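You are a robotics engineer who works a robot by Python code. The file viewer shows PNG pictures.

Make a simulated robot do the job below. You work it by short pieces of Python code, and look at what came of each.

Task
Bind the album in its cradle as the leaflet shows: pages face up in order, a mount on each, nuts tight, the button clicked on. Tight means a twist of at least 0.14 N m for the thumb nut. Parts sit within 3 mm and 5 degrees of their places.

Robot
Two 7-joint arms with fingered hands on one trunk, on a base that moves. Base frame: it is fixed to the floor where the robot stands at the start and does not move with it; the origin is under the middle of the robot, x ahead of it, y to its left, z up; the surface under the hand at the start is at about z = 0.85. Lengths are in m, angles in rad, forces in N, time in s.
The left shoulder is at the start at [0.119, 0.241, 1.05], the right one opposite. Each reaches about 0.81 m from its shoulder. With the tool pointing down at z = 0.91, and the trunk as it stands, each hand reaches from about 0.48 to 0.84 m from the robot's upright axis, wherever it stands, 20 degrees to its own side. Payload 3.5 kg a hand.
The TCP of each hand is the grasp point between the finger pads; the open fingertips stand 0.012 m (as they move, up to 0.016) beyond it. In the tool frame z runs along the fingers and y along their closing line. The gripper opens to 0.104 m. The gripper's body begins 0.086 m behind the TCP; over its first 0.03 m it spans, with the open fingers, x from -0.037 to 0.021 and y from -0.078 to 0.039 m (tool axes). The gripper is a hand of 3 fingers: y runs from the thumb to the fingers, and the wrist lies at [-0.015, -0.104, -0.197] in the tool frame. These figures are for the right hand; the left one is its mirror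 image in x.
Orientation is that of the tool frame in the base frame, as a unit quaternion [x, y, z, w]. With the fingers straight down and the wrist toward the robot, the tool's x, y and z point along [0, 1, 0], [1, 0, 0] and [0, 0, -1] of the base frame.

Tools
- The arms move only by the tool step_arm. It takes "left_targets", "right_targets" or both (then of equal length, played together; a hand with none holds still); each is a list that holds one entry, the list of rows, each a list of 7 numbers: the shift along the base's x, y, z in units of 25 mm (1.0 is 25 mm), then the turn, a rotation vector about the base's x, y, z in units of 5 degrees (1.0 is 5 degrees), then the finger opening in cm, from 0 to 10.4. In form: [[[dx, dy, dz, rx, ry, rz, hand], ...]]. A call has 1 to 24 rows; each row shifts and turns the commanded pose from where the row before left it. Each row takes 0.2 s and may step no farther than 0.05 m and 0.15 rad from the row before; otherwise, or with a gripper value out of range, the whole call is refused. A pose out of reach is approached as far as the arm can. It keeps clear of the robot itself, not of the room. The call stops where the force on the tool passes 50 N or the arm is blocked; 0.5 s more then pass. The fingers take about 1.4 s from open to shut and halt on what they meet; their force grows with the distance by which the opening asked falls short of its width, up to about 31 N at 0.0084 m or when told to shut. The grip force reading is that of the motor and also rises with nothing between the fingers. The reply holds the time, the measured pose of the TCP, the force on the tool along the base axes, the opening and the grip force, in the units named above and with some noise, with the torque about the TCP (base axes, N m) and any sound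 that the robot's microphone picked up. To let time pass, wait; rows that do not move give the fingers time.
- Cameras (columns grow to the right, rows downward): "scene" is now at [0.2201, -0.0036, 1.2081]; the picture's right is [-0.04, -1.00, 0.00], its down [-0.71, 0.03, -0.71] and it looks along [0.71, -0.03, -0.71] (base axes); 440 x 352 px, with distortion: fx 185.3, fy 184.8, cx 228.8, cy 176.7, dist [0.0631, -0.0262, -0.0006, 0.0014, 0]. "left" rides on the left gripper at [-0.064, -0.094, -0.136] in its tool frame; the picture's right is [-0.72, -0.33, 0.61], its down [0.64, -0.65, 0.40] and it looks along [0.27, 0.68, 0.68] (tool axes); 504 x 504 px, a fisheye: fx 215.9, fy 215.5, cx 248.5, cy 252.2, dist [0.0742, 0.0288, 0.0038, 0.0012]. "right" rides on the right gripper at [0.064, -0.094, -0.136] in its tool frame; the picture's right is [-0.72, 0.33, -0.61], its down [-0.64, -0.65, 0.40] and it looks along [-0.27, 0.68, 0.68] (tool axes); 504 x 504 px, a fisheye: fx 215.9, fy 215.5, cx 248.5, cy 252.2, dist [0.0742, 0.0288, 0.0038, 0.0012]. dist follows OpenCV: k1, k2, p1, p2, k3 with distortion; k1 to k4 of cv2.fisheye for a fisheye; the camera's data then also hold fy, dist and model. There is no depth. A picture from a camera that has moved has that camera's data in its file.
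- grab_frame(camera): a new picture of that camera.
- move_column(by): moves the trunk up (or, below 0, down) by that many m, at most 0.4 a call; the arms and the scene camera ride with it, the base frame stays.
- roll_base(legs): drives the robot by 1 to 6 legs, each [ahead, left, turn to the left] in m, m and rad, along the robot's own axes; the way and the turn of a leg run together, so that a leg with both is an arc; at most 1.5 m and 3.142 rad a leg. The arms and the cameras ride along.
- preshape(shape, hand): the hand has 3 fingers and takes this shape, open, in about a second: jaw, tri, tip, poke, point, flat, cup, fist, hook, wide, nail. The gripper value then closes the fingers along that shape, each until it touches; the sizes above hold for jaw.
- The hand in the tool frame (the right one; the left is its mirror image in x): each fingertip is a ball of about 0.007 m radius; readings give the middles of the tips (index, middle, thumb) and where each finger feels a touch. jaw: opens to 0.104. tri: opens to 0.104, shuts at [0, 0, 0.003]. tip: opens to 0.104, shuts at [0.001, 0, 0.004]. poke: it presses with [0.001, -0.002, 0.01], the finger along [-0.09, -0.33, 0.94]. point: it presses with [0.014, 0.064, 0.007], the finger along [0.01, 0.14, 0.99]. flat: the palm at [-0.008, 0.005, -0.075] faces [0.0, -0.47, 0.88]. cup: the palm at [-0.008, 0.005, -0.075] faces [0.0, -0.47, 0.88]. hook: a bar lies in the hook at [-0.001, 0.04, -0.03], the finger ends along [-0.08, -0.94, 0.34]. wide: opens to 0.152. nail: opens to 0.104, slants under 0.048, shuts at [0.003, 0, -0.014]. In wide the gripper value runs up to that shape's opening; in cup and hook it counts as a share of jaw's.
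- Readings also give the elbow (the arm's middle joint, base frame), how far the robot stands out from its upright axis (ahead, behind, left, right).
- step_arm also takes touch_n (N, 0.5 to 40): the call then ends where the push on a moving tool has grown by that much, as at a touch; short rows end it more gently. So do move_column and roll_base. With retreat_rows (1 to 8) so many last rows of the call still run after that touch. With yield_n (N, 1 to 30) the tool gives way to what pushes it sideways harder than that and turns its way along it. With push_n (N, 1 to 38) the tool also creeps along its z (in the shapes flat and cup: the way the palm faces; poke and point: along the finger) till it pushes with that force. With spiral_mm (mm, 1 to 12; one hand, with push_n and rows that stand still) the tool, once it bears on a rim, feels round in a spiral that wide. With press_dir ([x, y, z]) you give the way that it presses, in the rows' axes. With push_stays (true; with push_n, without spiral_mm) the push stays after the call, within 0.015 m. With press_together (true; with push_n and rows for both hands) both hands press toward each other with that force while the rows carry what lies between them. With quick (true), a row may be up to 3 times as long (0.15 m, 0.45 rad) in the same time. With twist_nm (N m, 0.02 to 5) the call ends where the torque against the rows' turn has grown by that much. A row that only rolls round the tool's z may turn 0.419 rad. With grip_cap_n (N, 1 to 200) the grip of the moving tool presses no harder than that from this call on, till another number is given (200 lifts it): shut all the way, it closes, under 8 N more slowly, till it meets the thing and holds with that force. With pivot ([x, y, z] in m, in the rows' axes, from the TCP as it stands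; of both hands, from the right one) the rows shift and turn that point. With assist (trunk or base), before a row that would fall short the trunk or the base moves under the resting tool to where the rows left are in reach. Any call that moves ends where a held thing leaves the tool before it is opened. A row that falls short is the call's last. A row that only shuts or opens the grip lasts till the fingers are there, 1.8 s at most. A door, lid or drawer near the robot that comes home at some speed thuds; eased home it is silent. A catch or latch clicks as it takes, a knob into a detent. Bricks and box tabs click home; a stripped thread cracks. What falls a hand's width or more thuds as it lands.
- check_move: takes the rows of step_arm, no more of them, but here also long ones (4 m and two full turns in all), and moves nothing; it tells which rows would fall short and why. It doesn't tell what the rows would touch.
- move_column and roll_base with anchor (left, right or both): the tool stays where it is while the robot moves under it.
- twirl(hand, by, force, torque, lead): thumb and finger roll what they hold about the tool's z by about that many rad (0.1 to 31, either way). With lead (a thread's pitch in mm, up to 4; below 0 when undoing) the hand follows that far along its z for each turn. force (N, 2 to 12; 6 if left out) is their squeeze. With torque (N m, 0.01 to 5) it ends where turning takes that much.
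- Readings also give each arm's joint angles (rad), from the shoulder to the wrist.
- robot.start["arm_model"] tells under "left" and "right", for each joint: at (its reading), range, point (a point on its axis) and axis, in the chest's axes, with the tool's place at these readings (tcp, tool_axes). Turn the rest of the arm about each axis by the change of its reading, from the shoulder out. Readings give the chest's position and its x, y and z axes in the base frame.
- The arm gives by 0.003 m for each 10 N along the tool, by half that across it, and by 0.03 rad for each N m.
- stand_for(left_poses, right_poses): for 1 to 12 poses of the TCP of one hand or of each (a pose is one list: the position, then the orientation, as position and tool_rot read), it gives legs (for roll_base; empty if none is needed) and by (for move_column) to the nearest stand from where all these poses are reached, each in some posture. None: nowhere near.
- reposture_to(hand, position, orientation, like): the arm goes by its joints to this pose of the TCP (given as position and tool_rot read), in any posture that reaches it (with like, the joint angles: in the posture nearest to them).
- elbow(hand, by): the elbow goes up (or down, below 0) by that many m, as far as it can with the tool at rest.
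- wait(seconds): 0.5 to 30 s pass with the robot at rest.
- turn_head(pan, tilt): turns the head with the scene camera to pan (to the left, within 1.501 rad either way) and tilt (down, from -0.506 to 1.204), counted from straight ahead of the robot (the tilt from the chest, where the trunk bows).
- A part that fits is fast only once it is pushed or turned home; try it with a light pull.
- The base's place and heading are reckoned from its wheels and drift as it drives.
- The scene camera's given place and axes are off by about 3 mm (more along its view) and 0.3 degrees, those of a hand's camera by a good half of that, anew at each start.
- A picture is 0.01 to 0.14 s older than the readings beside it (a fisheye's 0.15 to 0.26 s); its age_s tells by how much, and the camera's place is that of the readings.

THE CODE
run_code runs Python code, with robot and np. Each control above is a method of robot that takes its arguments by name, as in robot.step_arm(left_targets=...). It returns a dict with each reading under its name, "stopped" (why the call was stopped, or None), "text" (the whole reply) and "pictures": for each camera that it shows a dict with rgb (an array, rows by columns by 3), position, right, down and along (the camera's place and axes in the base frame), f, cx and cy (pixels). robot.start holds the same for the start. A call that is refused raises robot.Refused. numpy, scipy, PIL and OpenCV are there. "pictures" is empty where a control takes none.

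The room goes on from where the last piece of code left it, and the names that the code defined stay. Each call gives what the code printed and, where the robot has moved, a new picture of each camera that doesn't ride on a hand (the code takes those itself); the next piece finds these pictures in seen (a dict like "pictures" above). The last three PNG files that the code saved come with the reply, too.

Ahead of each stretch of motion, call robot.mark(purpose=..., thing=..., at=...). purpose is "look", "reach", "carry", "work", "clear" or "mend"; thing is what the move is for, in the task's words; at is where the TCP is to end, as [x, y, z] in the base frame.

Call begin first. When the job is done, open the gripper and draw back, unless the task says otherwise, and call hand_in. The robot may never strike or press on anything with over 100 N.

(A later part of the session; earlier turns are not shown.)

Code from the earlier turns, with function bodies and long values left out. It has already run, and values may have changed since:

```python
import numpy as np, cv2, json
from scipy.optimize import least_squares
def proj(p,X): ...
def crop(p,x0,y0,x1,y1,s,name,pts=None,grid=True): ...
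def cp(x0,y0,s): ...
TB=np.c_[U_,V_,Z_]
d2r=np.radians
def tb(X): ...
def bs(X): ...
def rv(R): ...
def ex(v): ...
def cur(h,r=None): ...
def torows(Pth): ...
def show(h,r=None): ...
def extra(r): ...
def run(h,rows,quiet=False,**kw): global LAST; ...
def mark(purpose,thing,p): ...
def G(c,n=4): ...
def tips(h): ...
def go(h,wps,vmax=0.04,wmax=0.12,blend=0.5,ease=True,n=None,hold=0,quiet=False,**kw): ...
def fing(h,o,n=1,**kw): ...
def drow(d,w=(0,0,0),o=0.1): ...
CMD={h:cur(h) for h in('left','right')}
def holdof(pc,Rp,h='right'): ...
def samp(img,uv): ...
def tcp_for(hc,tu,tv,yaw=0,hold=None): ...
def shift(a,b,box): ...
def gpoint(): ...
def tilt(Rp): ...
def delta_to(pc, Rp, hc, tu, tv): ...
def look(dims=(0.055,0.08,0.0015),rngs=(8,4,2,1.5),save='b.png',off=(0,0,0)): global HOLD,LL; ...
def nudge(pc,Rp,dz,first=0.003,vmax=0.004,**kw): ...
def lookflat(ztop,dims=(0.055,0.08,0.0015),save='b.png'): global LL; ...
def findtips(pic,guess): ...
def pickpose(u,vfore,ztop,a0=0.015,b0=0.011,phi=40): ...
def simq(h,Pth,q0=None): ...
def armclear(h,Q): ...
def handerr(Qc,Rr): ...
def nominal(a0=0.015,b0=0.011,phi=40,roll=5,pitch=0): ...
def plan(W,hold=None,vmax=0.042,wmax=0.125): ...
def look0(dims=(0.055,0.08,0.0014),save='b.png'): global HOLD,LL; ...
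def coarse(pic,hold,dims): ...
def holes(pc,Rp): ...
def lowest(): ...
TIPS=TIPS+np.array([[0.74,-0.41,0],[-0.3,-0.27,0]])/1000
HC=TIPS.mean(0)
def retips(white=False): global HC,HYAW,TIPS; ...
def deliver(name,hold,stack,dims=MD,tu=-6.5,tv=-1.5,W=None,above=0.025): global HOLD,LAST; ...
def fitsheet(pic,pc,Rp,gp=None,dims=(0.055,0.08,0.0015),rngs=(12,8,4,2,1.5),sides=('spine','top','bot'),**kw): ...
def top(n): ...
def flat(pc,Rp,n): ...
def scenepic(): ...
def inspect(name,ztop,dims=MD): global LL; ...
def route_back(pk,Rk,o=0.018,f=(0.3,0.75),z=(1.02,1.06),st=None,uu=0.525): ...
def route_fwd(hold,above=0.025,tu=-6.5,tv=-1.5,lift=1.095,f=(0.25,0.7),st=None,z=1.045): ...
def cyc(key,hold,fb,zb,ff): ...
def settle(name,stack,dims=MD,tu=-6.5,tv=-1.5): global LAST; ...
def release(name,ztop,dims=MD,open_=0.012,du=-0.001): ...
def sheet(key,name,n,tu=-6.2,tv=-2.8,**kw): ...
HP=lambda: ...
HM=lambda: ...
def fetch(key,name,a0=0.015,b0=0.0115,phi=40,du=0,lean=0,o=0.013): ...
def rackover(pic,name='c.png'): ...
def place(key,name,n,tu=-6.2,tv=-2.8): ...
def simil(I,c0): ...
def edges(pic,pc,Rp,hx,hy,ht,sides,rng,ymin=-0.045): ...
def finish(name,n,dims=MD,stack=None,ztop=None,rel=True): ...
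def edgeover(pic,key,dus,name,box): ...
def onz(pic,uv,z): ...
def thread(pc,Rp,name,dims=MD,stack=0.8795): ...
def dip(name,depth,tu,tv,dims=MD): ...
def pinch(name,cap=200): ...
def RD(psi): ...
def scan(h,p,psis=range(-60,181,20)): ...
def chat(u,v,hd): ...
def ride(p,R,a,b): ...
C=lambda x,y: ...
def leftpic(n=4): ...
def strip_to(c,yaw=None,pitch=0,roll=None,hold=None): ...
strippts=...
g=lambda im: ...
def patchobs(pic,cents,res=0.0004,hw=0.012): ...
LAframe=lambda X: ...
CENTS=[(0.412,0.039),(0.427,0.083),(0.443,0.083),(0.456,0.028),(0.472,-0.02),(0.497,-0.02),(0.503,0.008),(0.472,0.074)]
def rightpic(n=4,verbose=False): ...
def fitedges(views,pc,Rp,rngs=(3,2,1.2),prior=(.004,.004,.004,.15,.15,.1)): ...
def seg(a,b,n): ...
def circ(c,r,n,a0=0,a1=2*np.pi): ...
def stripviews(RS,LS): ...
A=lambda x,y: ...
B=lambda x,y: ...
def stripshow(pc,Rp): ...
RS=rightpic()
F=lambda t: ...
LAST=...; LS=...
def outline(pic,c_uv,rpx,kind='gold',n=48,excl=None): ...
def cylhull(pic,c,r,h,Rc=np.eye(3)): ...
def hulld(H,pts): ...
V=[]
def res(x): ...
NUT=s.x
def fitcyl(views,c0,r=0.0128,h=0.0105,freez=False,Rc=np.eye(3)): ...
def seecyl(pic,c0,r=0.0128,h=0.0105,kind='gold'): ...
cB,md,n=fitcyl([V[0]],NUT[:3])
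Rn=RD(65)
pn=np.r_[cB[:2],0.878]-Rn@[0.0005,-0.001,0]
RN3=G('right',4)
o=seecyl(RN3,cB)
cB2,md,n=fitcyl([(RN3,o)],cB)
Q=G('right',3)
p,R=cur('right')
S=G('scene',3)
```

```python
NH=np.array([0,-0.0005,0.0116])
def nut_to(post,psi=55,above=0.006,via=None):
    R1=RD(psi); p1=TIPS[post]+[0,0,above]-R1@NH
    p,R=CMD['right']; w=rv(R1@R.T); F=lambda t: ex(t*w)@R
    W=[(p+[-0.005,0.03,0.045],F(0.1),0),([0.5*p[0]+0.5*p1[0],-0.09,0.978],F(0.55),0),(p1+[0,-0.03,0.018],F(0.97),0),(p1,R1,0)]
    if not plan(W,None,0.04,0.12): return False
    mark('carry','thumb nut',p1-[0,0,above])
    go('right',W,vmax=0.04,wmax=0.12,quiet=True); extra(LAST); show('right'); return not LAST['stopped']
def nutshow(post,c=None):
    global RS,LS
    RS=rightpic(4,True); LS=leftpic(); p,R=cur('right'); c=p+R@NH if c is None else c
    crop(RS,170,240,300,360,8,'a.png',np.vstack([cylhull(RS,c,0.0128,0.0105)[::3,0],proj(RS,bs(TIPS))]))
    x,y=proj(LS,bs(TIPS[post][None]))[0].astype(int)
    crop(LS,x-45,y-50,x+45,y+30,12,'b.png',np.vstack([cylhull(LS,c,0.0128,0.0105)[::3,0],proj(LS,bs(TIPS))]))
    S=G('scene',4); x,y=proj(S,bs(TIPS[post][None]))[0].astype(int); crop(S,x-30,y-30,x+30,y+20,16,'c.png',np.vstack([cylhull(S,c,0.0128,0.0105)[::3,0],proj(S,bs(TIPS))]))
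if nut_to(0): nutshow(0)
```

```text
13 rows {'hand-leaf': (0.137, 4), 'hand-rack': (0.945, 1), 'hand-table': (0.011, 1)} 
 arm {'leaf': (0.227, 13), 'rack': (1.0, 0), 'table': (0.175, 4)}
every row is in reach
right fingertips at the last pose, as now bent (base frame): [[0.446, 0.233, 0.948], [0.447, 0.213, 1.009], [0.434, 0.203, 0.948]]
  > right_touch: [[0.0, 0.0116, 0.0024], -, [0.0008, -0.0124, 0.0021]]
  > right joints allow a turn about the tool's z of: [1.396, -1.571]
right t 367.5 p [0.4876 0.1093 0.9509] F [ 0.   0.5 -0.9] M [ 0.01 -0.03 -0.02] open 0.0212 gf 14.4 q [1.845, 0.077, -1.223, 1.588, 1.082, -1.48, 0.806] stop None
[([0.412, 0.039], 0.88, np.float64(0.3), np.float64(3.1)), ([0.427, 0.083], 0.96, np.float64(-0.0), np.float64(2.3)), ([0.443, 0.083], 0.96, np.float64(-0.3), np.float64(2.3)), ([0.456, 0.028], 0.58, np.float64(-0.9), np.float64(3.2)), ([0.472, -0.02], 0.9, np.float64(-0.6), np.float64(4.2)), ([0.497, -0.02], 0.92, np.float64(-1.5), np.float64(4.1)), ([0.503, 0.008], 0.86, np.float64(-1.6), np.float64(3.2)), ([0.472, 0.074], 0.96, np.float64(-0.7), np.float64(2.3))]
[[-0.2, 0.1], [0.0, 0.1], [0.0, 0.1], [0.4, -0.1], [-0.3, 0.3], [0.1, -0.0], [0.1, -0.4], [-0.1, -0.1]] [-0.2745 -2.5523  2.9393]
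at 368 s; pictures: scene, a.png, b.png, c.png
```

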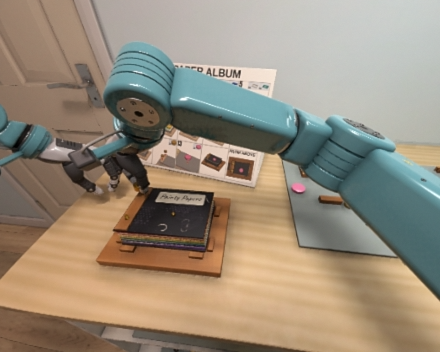

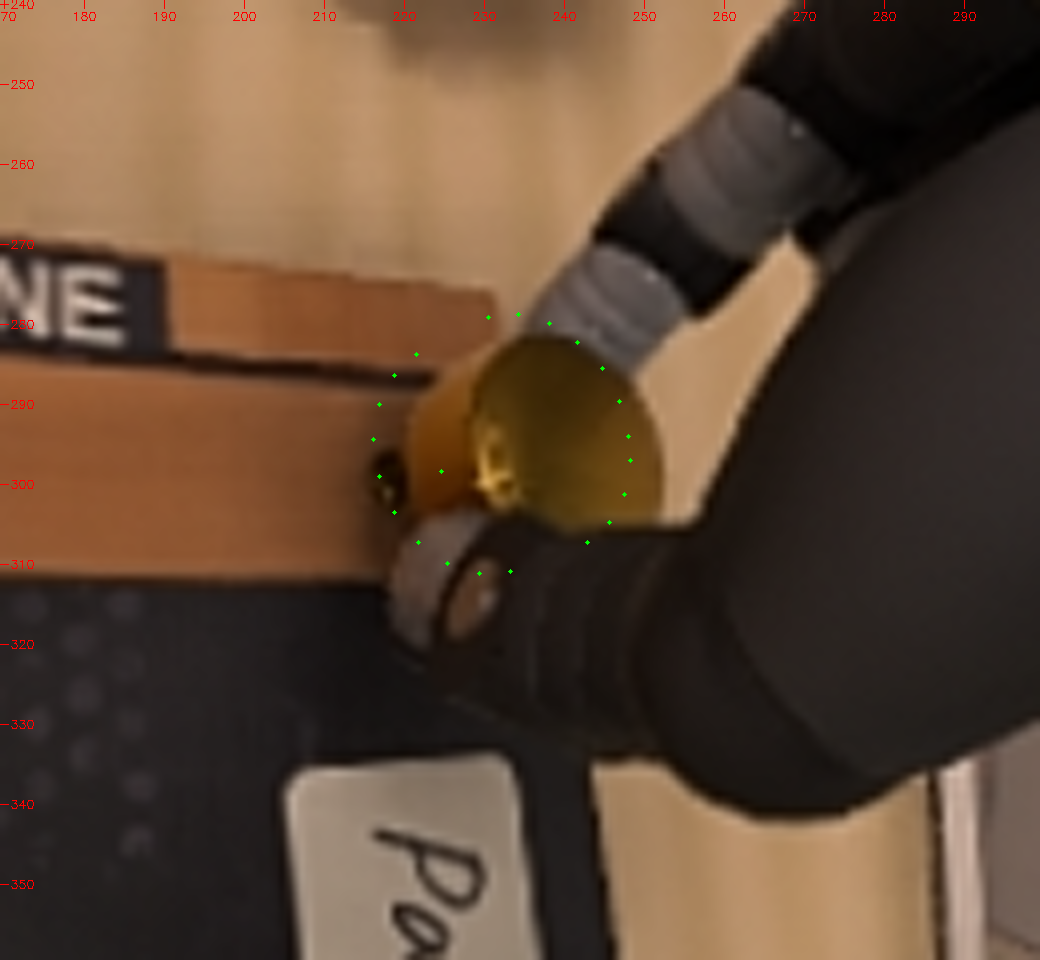

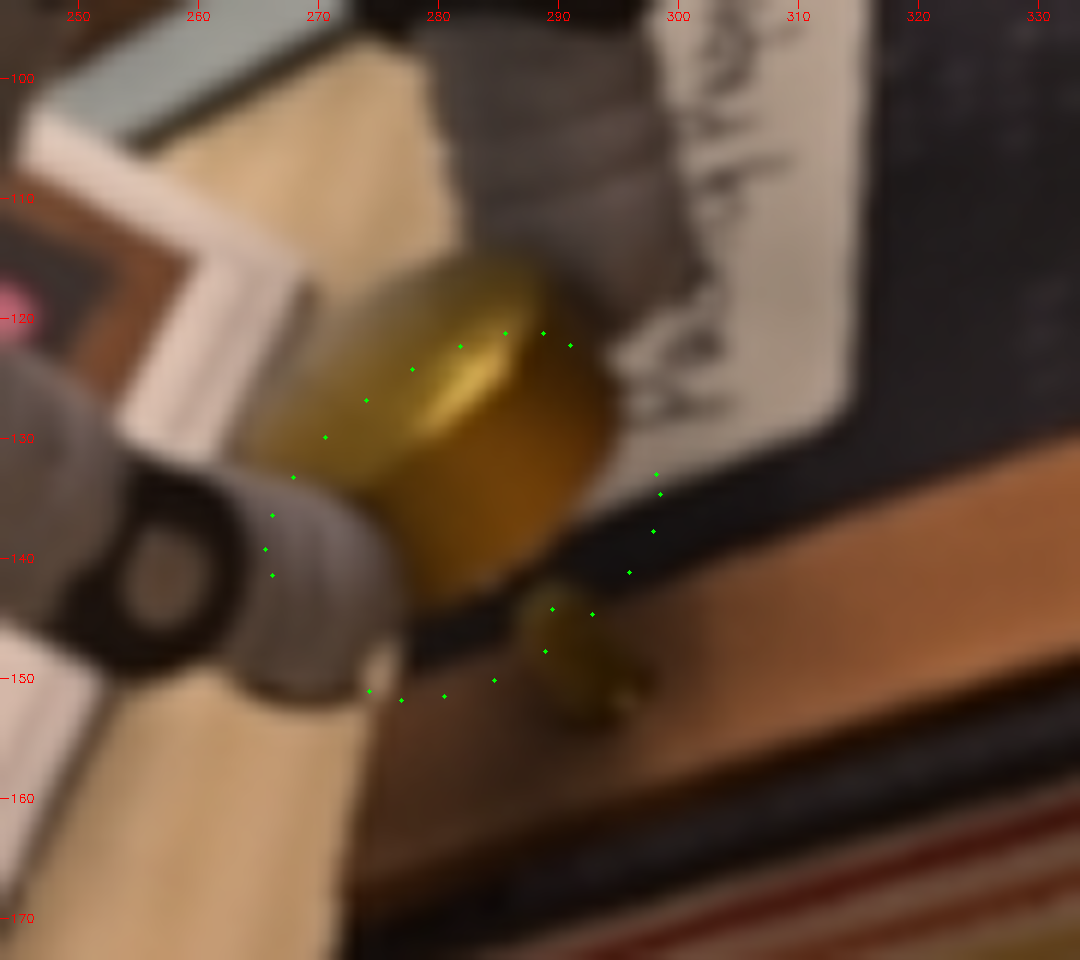

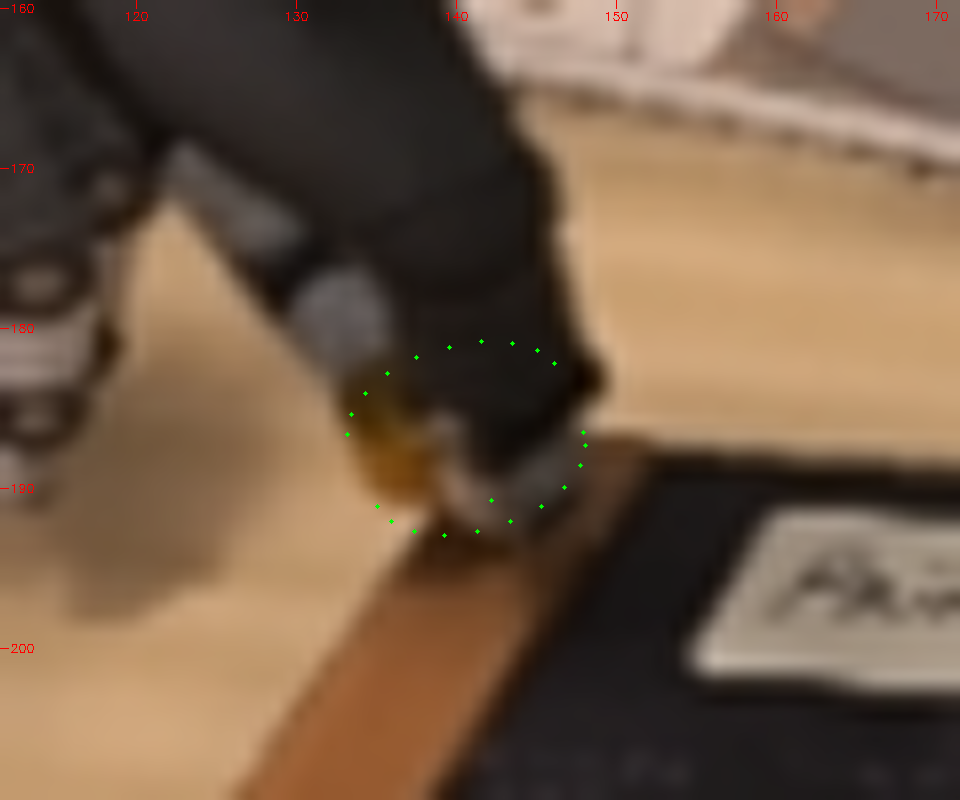

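```python
def fitcyl5(views,c0,r=0.0128,h=0.0105,st=0.06):
    c0=np.array(c0,float)
    def res(x): return np.r_[np.concatenate([hulld(cylhull(p,c0+x[:3],r,h,ex(np.r_[x[3:]*50,0])),o) for p,o in views]),x[3:]*50/st*0.3]
    s=least_squares(res,np.zeros(5),x_scale=1e-3,loss='soft_l1',f_scale=0.4,jac=lambda x: np.array([(res(x+1e-4*e)-res(x-1e-4*e))/2e-4 for e in np.eye(5)]).T)
    return c0+s.x[:3],np.degrees(s.x[3:]*50),round(float(np.median(np.abs(s.fun))),2)
A=lambda P: np.array([cp(170,240,8)(*q) for q in P]); B=lambda P: np.array([cp(244,94,12)(*q) for q in P])
oR=A([(540,335),(500,343),(470,362),(430,390),(412,420),(408,460),(415,500),(590,350),(635,395),(660,450),(662,500)])
oL=B([(250,440),(300,370),(370,310),(440,268),(500,250),(545,265),(590,330),(618,395),(615,450),(580,515),(530,562),(470,595),(425,607)])
p,R=cur('right')
for h in (0.0105,0.012):
    c,t,md=fitcyl5([(RS,oR),(LS,oL)],p+R@NH+[0,-0.002,0.003],h=h); print(h,(c-TIPS[0])*1e3,t,md)
Rc=ex(np.r_[d2r(t),0])
crop(RS,170,240,300,360,8,'a.png',np.vstack([cylhull(RS,c,0.0128,h,Rc)[::2,0],proj(RS,bs(np.vstack([TIPS,TIPS-[0,0,0.008]])))]))
crop(LS,244,94,334,174,12,'b.png',np.vstack([cylhull(LS,c,0.0128,h,Rc)[::2,0],proj(LS,bs(TIPS))]))
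print('tool tilt',np.degrees(rv(R@RD(55).T)))
```

```text
0.0105 [ 1.4926 -3.2886  9.5399] [0.3072 2.3989] 0.26
0.012 [ 1.3061 -3.1192  8.5495] [4.1373 4.9415] 0.43
Traceback (most recent call last):
  File "code143", line 13, in <module>
    crop(RS,170,240,300,360,8,'a.png',np.vstack([cylhull(RS,c,0.0128,h,Rc)[::2,0],proj(RS,bs(np.vstack([TIPS,TIPS-[0,0,0.008]])))]))
                                                 ~~~~~~~^^^^^^^^^^^^^^^^^^
  File "code138", line 15, in cylhull
    return cv2.convexHull(proj(pic,bs(X)).astype(np.float32))
                          ~~~~^^^^^^^^^^^
  File "code2", line 15, in proj
    X=np.atleast_2d(np.array(X,float)); Xc=(X-p['position'])@Rc(p).T
                                                             ~~^^^
TypeError: 'numpy.ndarray' object is not callable
at 368 s; pictures: none, as the robot has not moved
```

```python
def Rc(p): return np.array([p['right'],p['down'],p['along']])
h=0.0105; c,t,md=fitcyl5([(RS,oR),(LS,oL)],p+R@NH+[0,-0.002,0.003],h=h); Rt=ex(np.r_[d2r(t),0]); print((c-TIPS[0])*1e3,t,md)
crop(RS,170,240,300,360,8,'a.png',np.vstack([cylhull(RS,c,0.0128,h,Rt)[::2,0],proj(RS,bs(np.vstack([TIPS,TIPS-[0,0,0.008]])))]))
crop(LS,244,94,334,174,12,'b.png',np.vstack([cylhull(LS,c,0.0128,h,Rt)[::2,0],proj(LS,bs(TIPS))]))
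crop(RS,110,240,260,340,7,'c.png',proj(RS,bs(np.vstack([TIPS,TIPS-[0,0,0.008],strippts(HC-[0,0,0.01],np.eye(3))]))))
print('tool tilt',np.degrees(rv(R@RD(55).T)))
```

```text
[ 1.4926 -3.2886  9.5399] [0.3072 2.3989] 0.26
tool tilt [-0.0471 -0.1045  0.4127]
at 368 s; pictures: a.png, b.png, c.png
```

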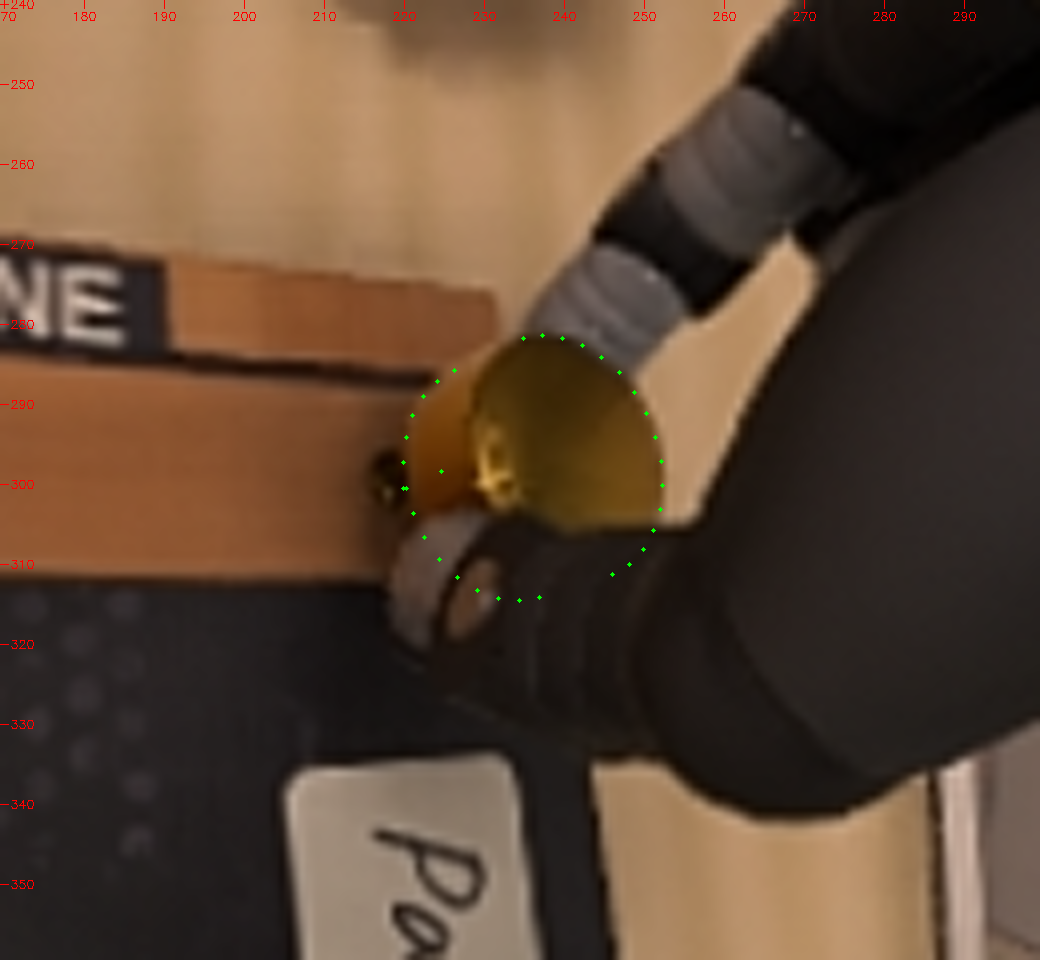

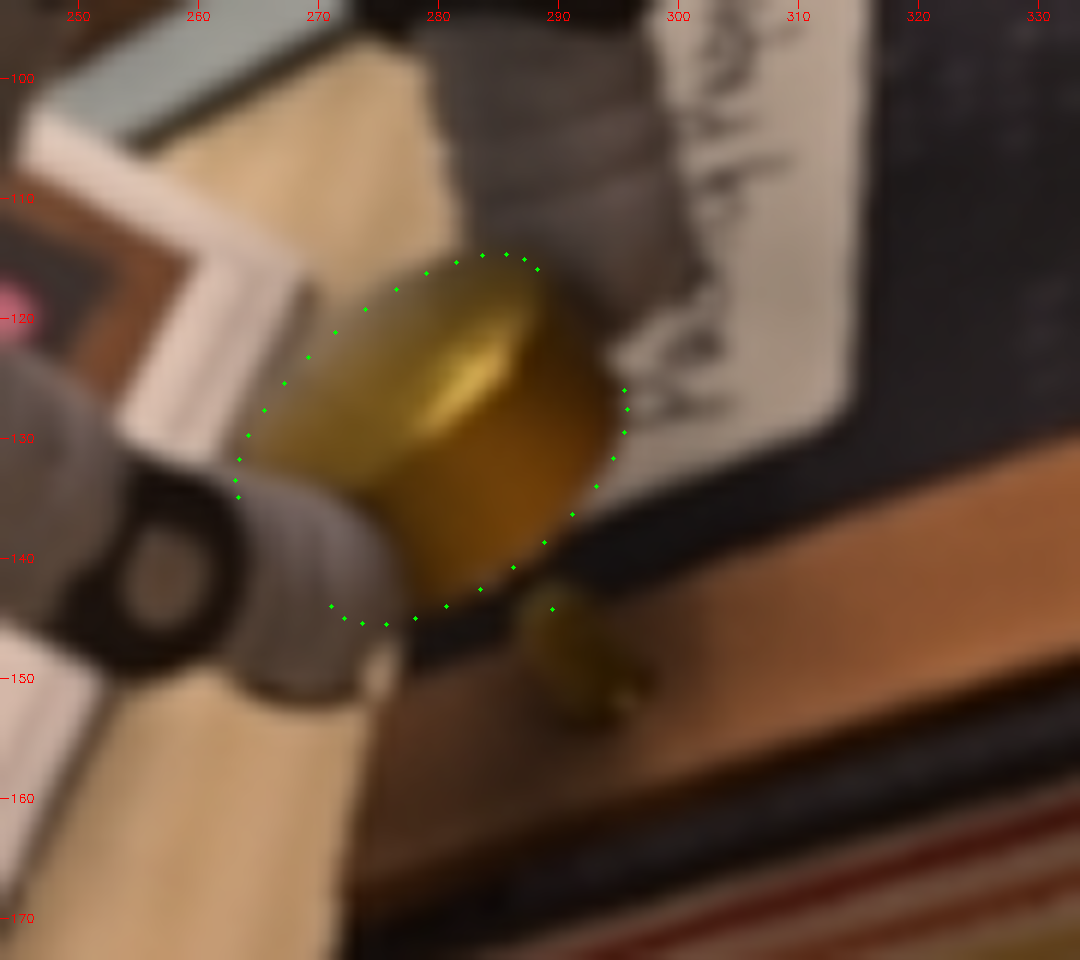

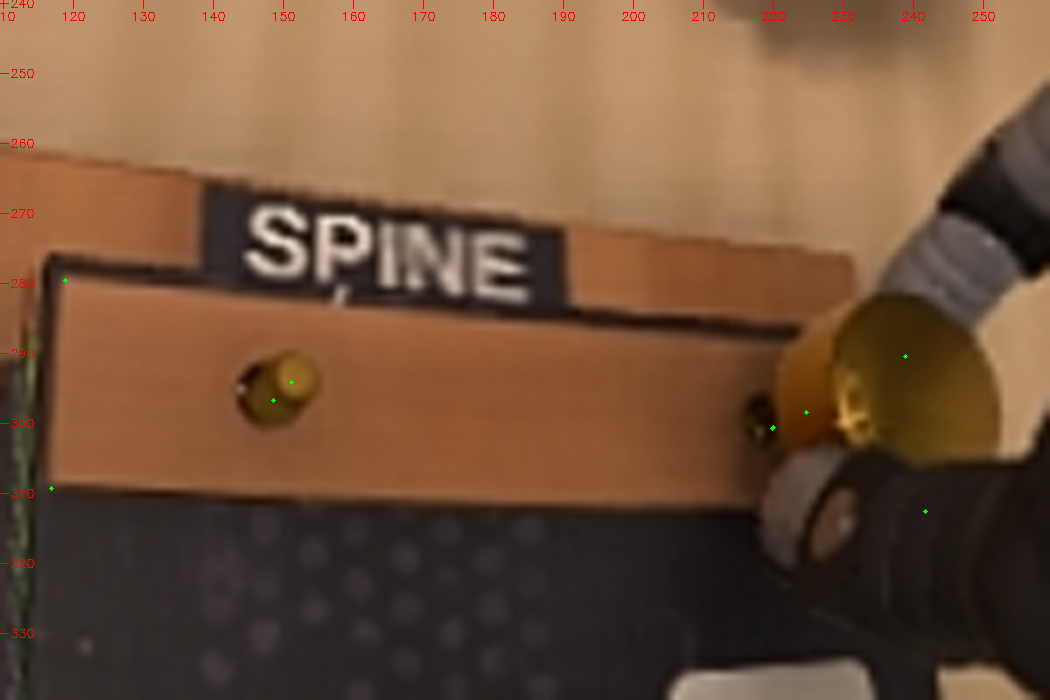

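```python
NC=Rc(RS)@(bs(c[None])[0]-RS['position'])
def nutpos():
    global RS,LS
    RS=rightpic(4); LS=leftpic(); return tb(RS['position']+Rc(RS).T@NC)
def nutdraw(post,c,Rt=np.eye(3),r=0.0128,h=0.0105,at=None):
    at=TIPS[post] if at is None else at
    crop(RS,170,240,300,360,7,'a.png',np.vstack([cylhull(RS,c,r,h,Rt)[::2,0],proj(RS,bs(at[None]))]))
    x,y=proj(LS,bs(at[None]))[0].astype(int)
    crop(LS,x-45,y-50,x+45,y+30,12,'b.png',np.vstack([cylhull(LS,c,r,h,Rt)[::2,0],proj(LS,bs(at[None]))])); return x-45,y-50
p,R=CMD['right']; d=TIPS[0]+[0,0.0002,0.003]-c
mark('work','thumb nut',p+d-[0,0,0.012])
go('right',[(p+d,R,0)],vmax=0.005,quiet=True); show('right')
c=nutpos(); print((c-TIPS[0])*1e3); nutdraw(0,c,Rt)
```

```text
right t 368.5 p [0.4858 0.1128 0.945 ] F [-0.2  0.   0. ] M [-0.01 -0.03 -0.01] open 0.0212 gf 14.1 q [1.833, 0.07, -1.232, 1.587, 1.066, -1.47, 0.813] stop None
[-0.0766  2.8603  2.8456]
at 369 s; pictures: scene, a.png, b.png
```

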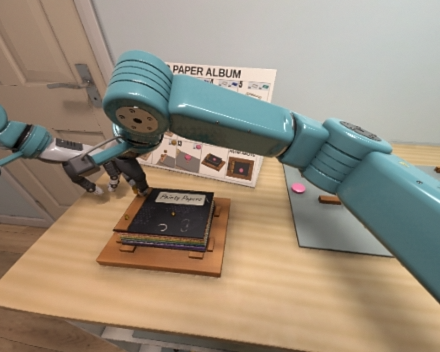

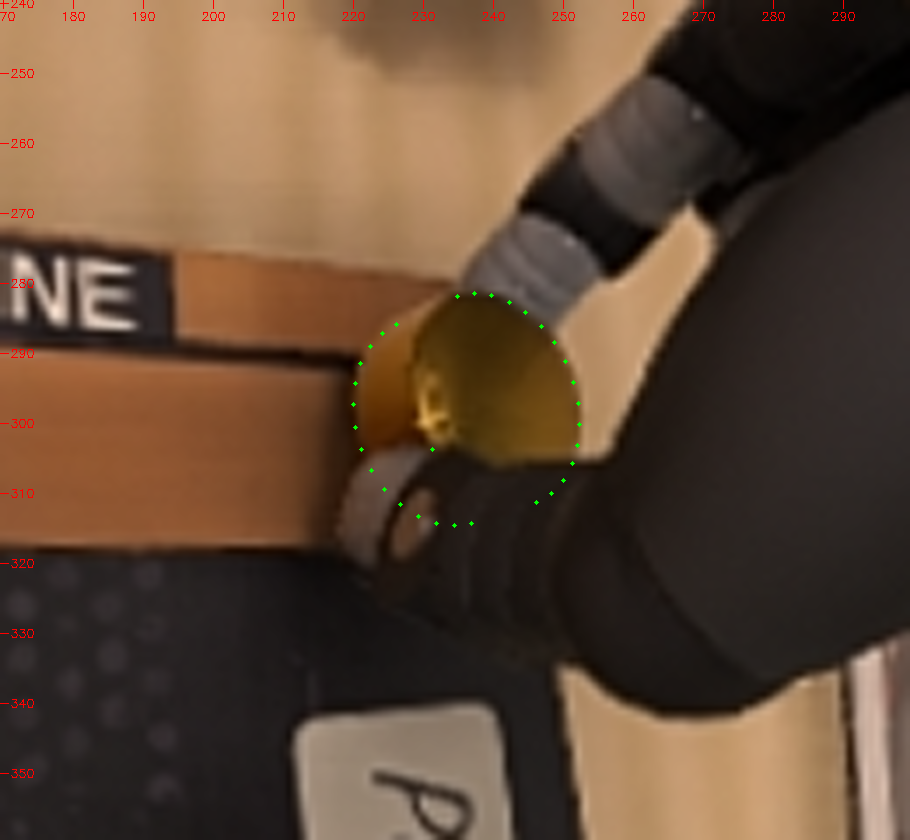

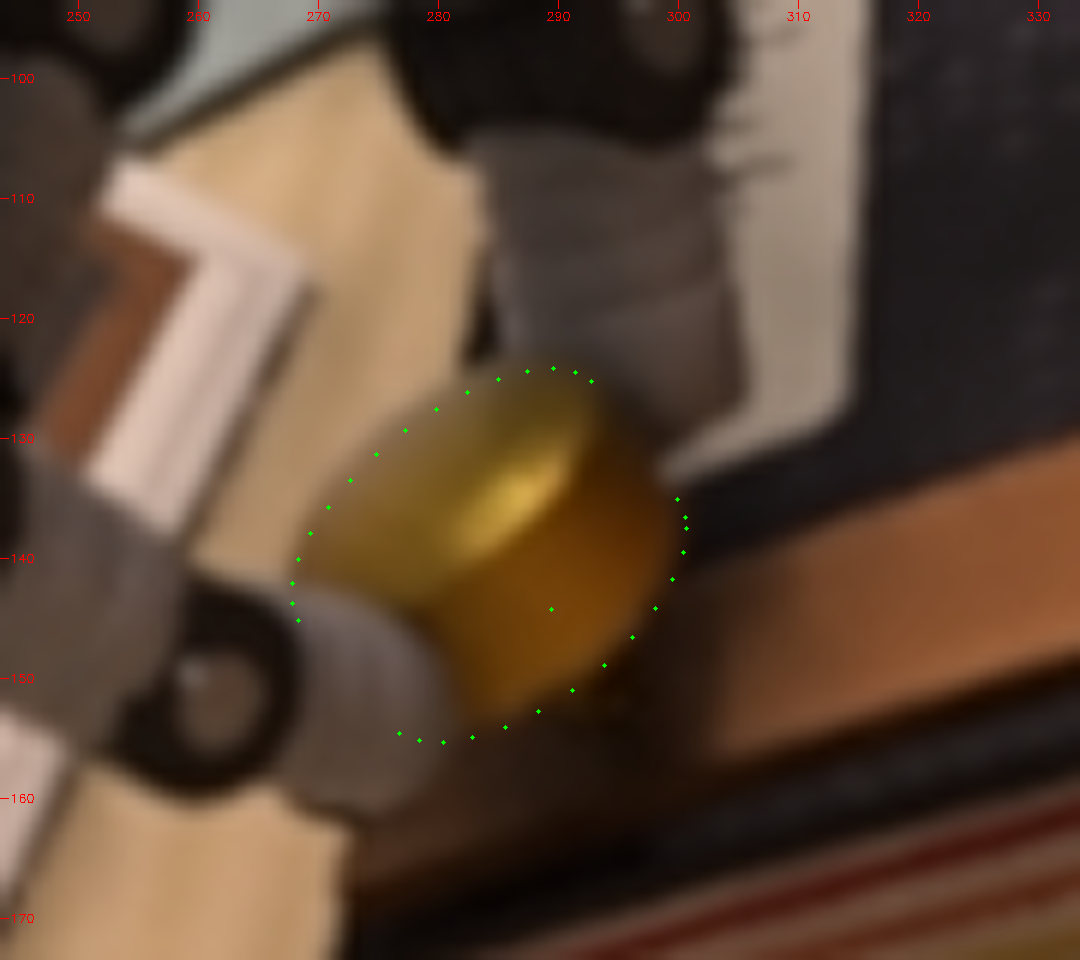

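```python
p,R=CMD['right']; d=np.array([0.0,-0.0022,-0.0005])
go('right',[(p+d,R,0)],n=1,ease=False,quiet=True); show('right')
c=nutpos(); print((c-TIPS[0])*1e3); nutdraw(0,c,Rt)
```

```text
right t 369.1 p [0.4866 0.1111 0.9463] F [-0.   0.3 -0.8] M [-0.01  0.02  0.  ] open 0.0212 gf 14.0 q [1.831, 0.077, -1.232, 1.599, 1.066, -1.473, 0.817] stop None
[-1.1084  3.1125  1.2594]
at 369 s; pictures: scene, a.png, b.png
```

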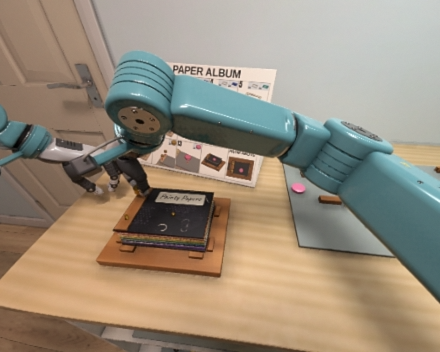

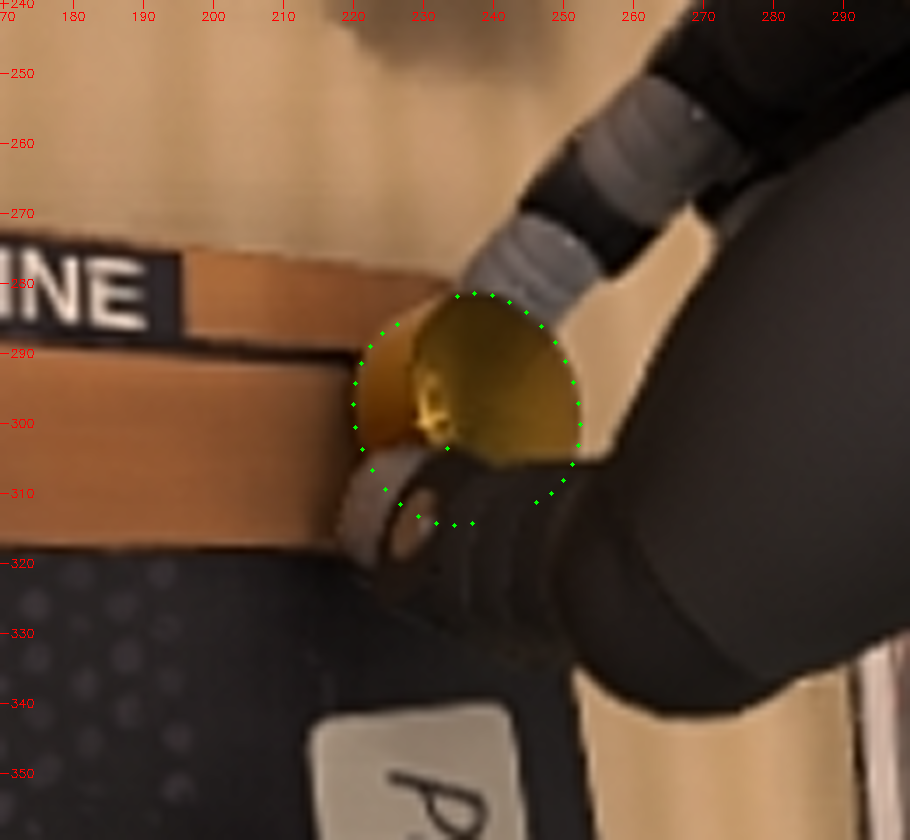

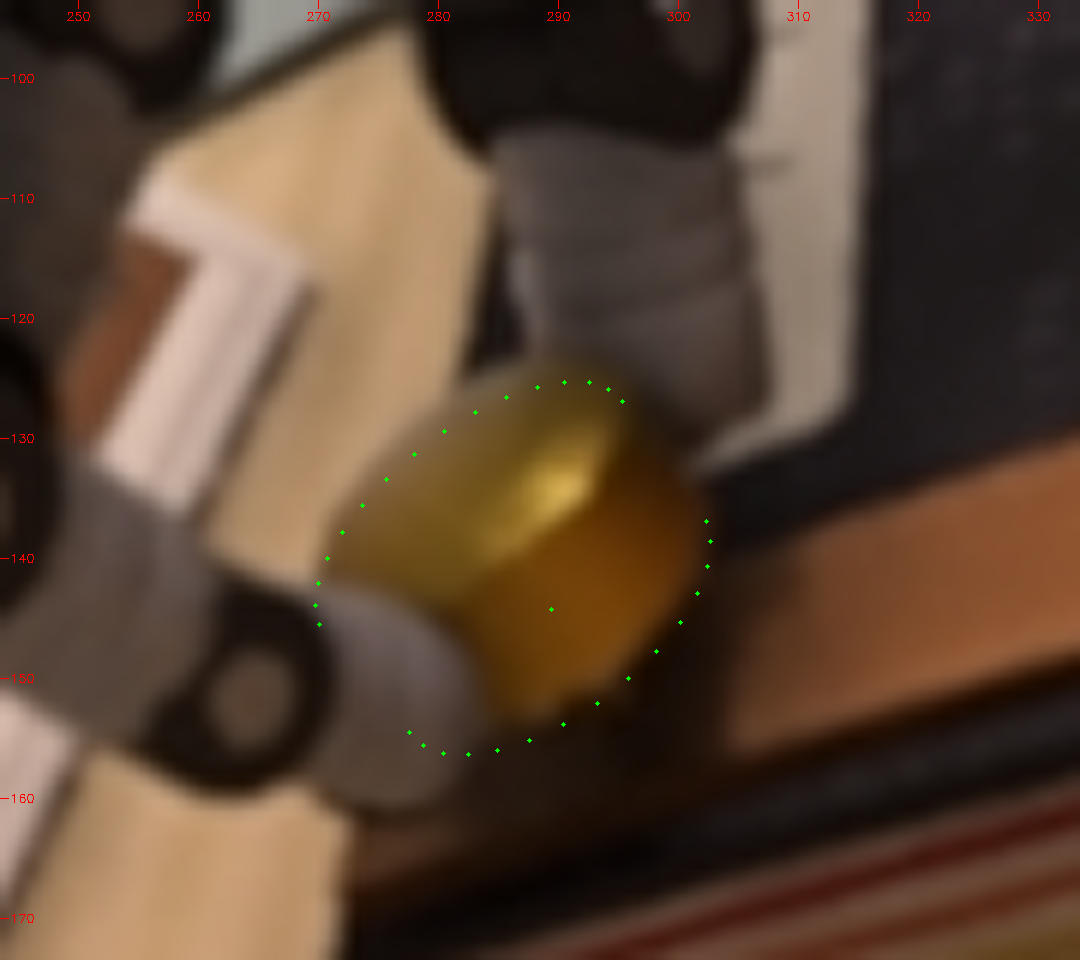

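```python
oL=B([(322,555),(345,495),(400,437),(470,385),(530,360),(580,356),(640,395),(690,465),(707,530),(690,590),(640,650),(580,695),(530,717)])
c2,t2,md=fitcyl5([(RS,oR),(LS,oL)],c,st=0.03); print((c2-TIPS[0])*1e3,t2,md)
crop(RS,110,240,260,340,7,'c.png',proj(RS,bs(np.vstack([TIPS,TIPS-[0,0,0.008],strippts(HC-[0,0,0.01],np.eye(3))]))))
print([(o[0][:2].tolist(),o[2],float(o[3]),float(o[4])) for o in patchobs(RS,CENTS)])
```

```text
[-2.0522  2.3939  2.7663] [-1.8281  2.5382] 0.17
[([0.412, 0.039], 0.89, 0.2, -0.1), ([0.427, 0.083], 0.95, -0.0, 0.1), ([0.443, 0.083], 0.94, -0.0, 0.1), ([0.456, 0.028], 0.59, -0.2, -0.0), ([0.472, -0.02], 0.89, 0.3, 0.0), ([0.497, -0.02], 0.93, -0.1, -0.0), ([0.503, 0.008], 0.84, -0.3, -0.0), ([0.472, 0.074], 0.97, 0.1, 0.0)]
at 369 s; pictures: c.png
```

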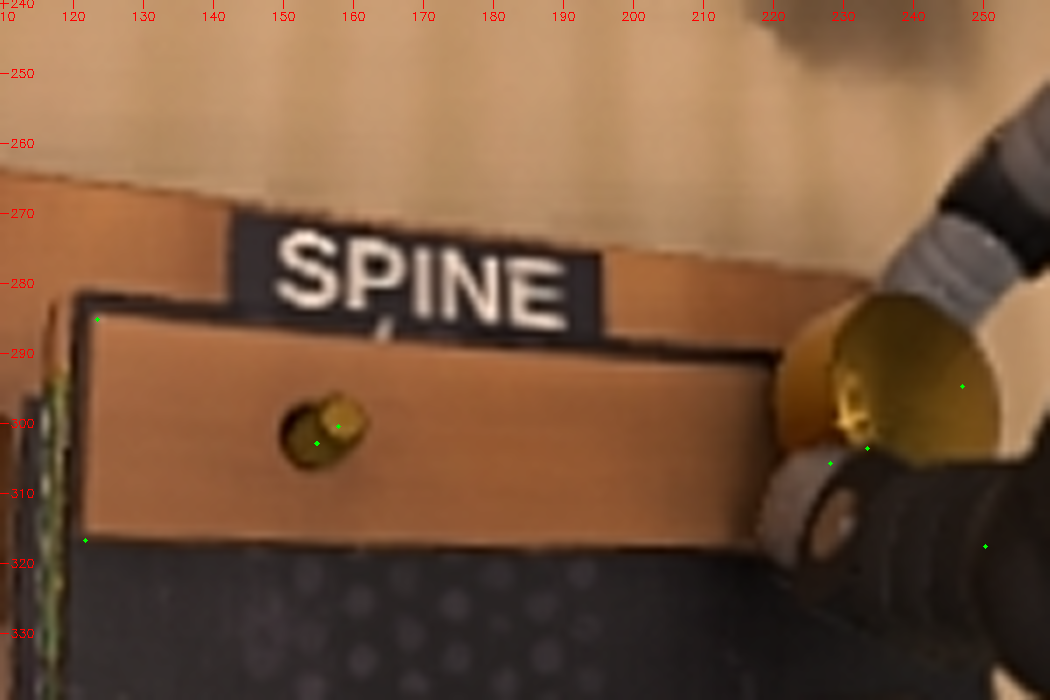

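```python
NC=Rc(RS)@(bs(c2[None])[0]-RS['position']) if False else NC
def autoleft(c,Rt=np.eye(3),r=0.0128,h=0.0105,rng=3.0,arcs=((-175,-60),(5,75))):
    H=cylhull(LS,c,r,h,Rt)[:,0]; cen=H.mean(0); out=[]
    Hn=np.vstack([H[i]+(H[(i+1)%len(H)]-H[i])*t for i in range(len(H)) for t in (0,0.5)])
    for i in range(len(Hn)):
        T=Hn[(i+1)%len(Hn)]-Hn[i-1]; N=np.array([T[1],-T[0]]); N/=np.linalg.norm(N); N*=np.sign(N@(Hn[i]-cen)); a=np.degrees(np.arctan2(*(Hn[i]-cen)[::-1]))
        if not any(a0<a<a1 for a0,a1 in arcs): continue
        d=np.arange(-rng-1,rng+1.01,.25); I=samp(LS['rgbf'],Hn[i]+d[:,None]*N); g=np.linalg.norm(I[6:]-I[:-6],axis=1); j=np.argmax(g)
        if 0<j<len(g)-1 and g[j]>10: out.append(Hn[i]+d[j+3]*N)
    return np.array(out)
def nutfit(post,oR_=None,draw=True):
    c=nutpos(); t=np.zeros(2)
    for k in range(2):
        oL=autoleft(c,ex(np.r_[d2r(t),0]),rng=3-k); c,t,md=fitcyl5([(RS,oR),(LS,oL)],c,st=0.03)
    print('nut-tip',np.round((c-TIPS[post])*1e3,2),t,md,len(oL))
    if draw: nutdraw(post,c,ex(np.r_[d2r(t),0]))
    return c
c=nutfit(0,draw=False)
p,R=CMD['right']; d=np.array([0.0016,-0.0019,-0.0003])
go('right',[(p+d,R,0)],n=1,ease=False,quiet=True); show('right')
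c=nutfit(0)
```

```text
nut-tip [-1.8   2.37  2.7 ] [-5.8114  5.9602] 0.2 64
right t 369.7 p [0.4875 0.1087 0.9453] F [-1.1  0.3 -0.8] M [-0.01  0.04  0.03] open 0.0212 gf 14.3 q [1.829, 0.087, -1.23, 1.606, 1.066, -1.473, 0.815] stop None
nut-tip [ 0.16 -0.89  2.5 ] [-3.3235  4.1683] 0.22 65
at 370 s; pictures: scene, a.png, b.png
```

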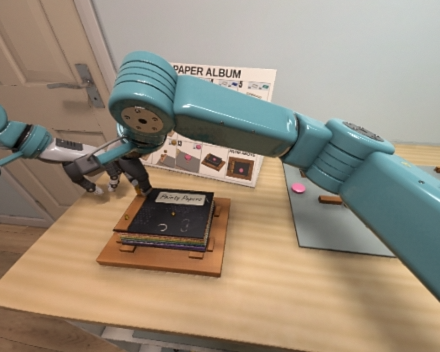

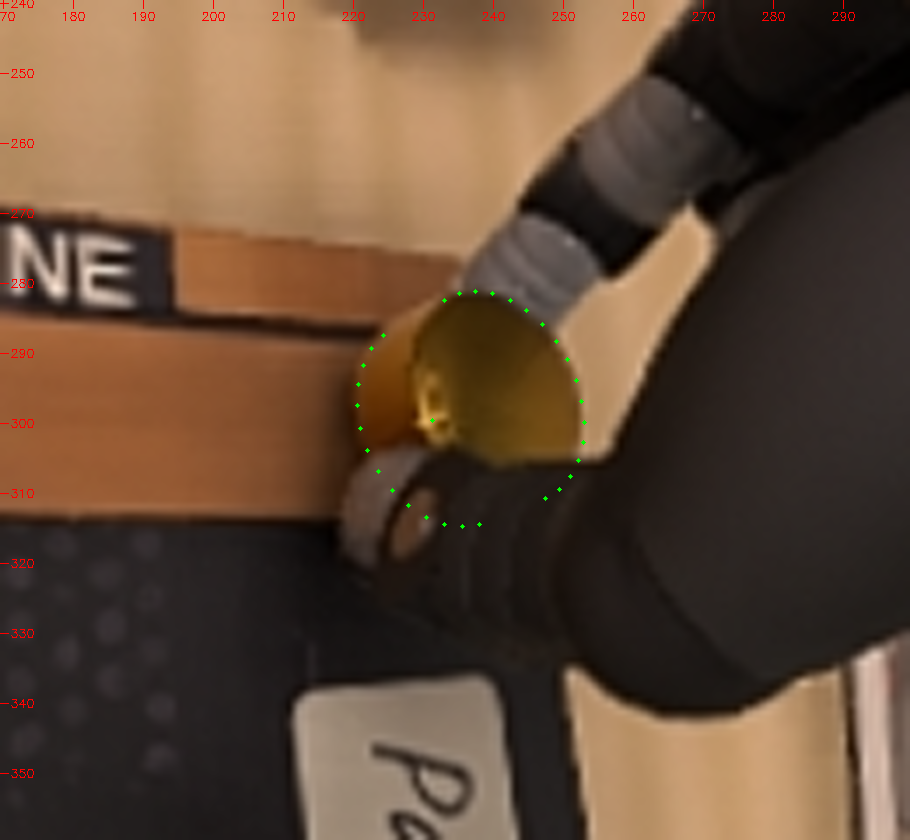

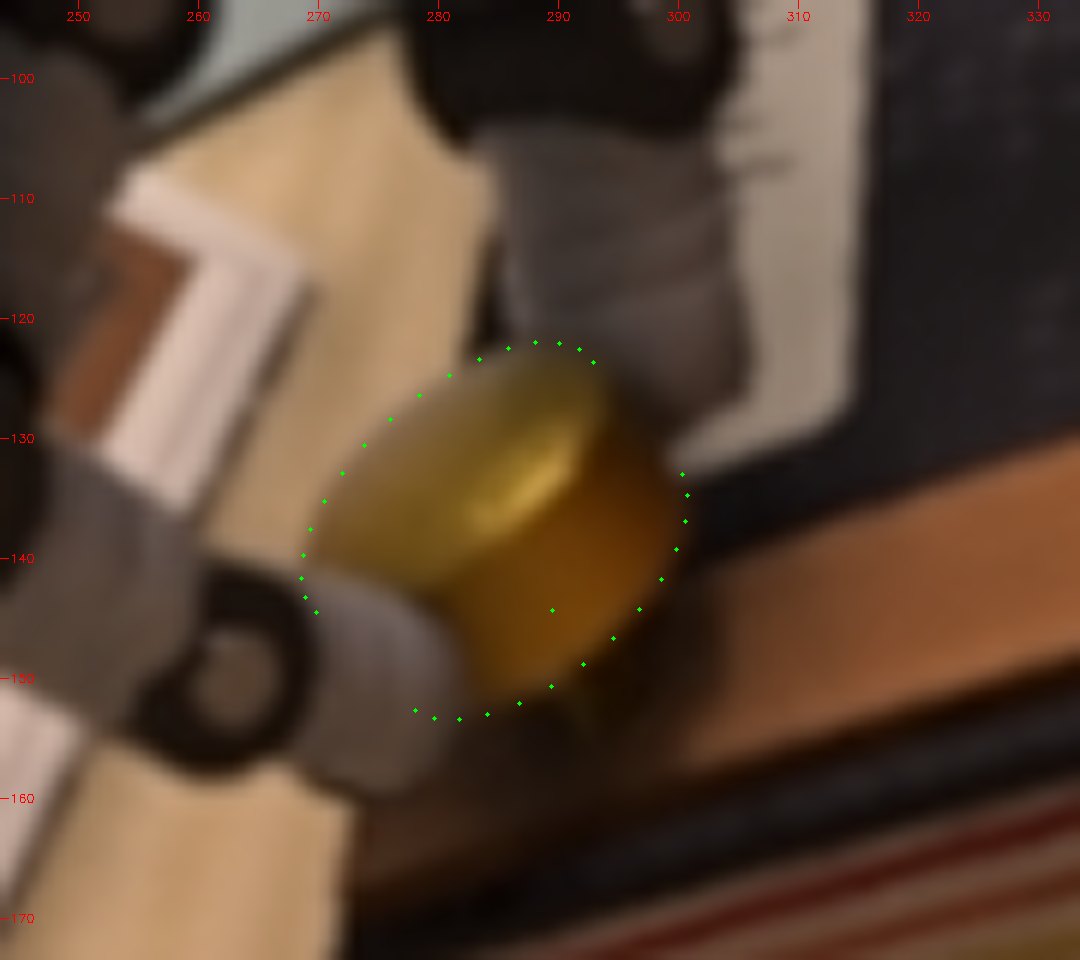

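```python
p,R=CMD['right']
run('right',[drow(np.array([0,0.0007,-0.001]),np.zeros(3),0) if False else torows([(p,R,0),(p+[0,0.0007,-0.001],R,0)])[0]]+[[0,0,0,0,0,0,0]]*5,quiet=True,push_n=3); extra(LAST); show('right')
CMD['right']=(cur('right')[0],R)
c=nutfit(0)
```

```text
> left_mean force: [0.16, 0.03, 0.24]
  > right_mean force: [-0.05, 0.26, 0.47]
  > right_touch: [[-0.0002, 0.0119, 0.0032], -, [-0.0002, -0.013, 0.0023]]
  > right joints allow a turn about the tool's z of: [1.571, -1.571]
right t 371.1 p [0.4867 0.109  0.939 ] F [ 0.  -0.8  4.2] M [ 0.01 -0.04 -0.02] open 0.0213 gf 14.2 q [1.815, 0.086, -1.237, 1.609, 1.052, -1.463, 0.82] stop None
nut-tip [-0.23 -0.05 -2.84] [-3.4958  0.9497] 0.2 63
at 371 s; pictures: scene, a.png, b.png
```

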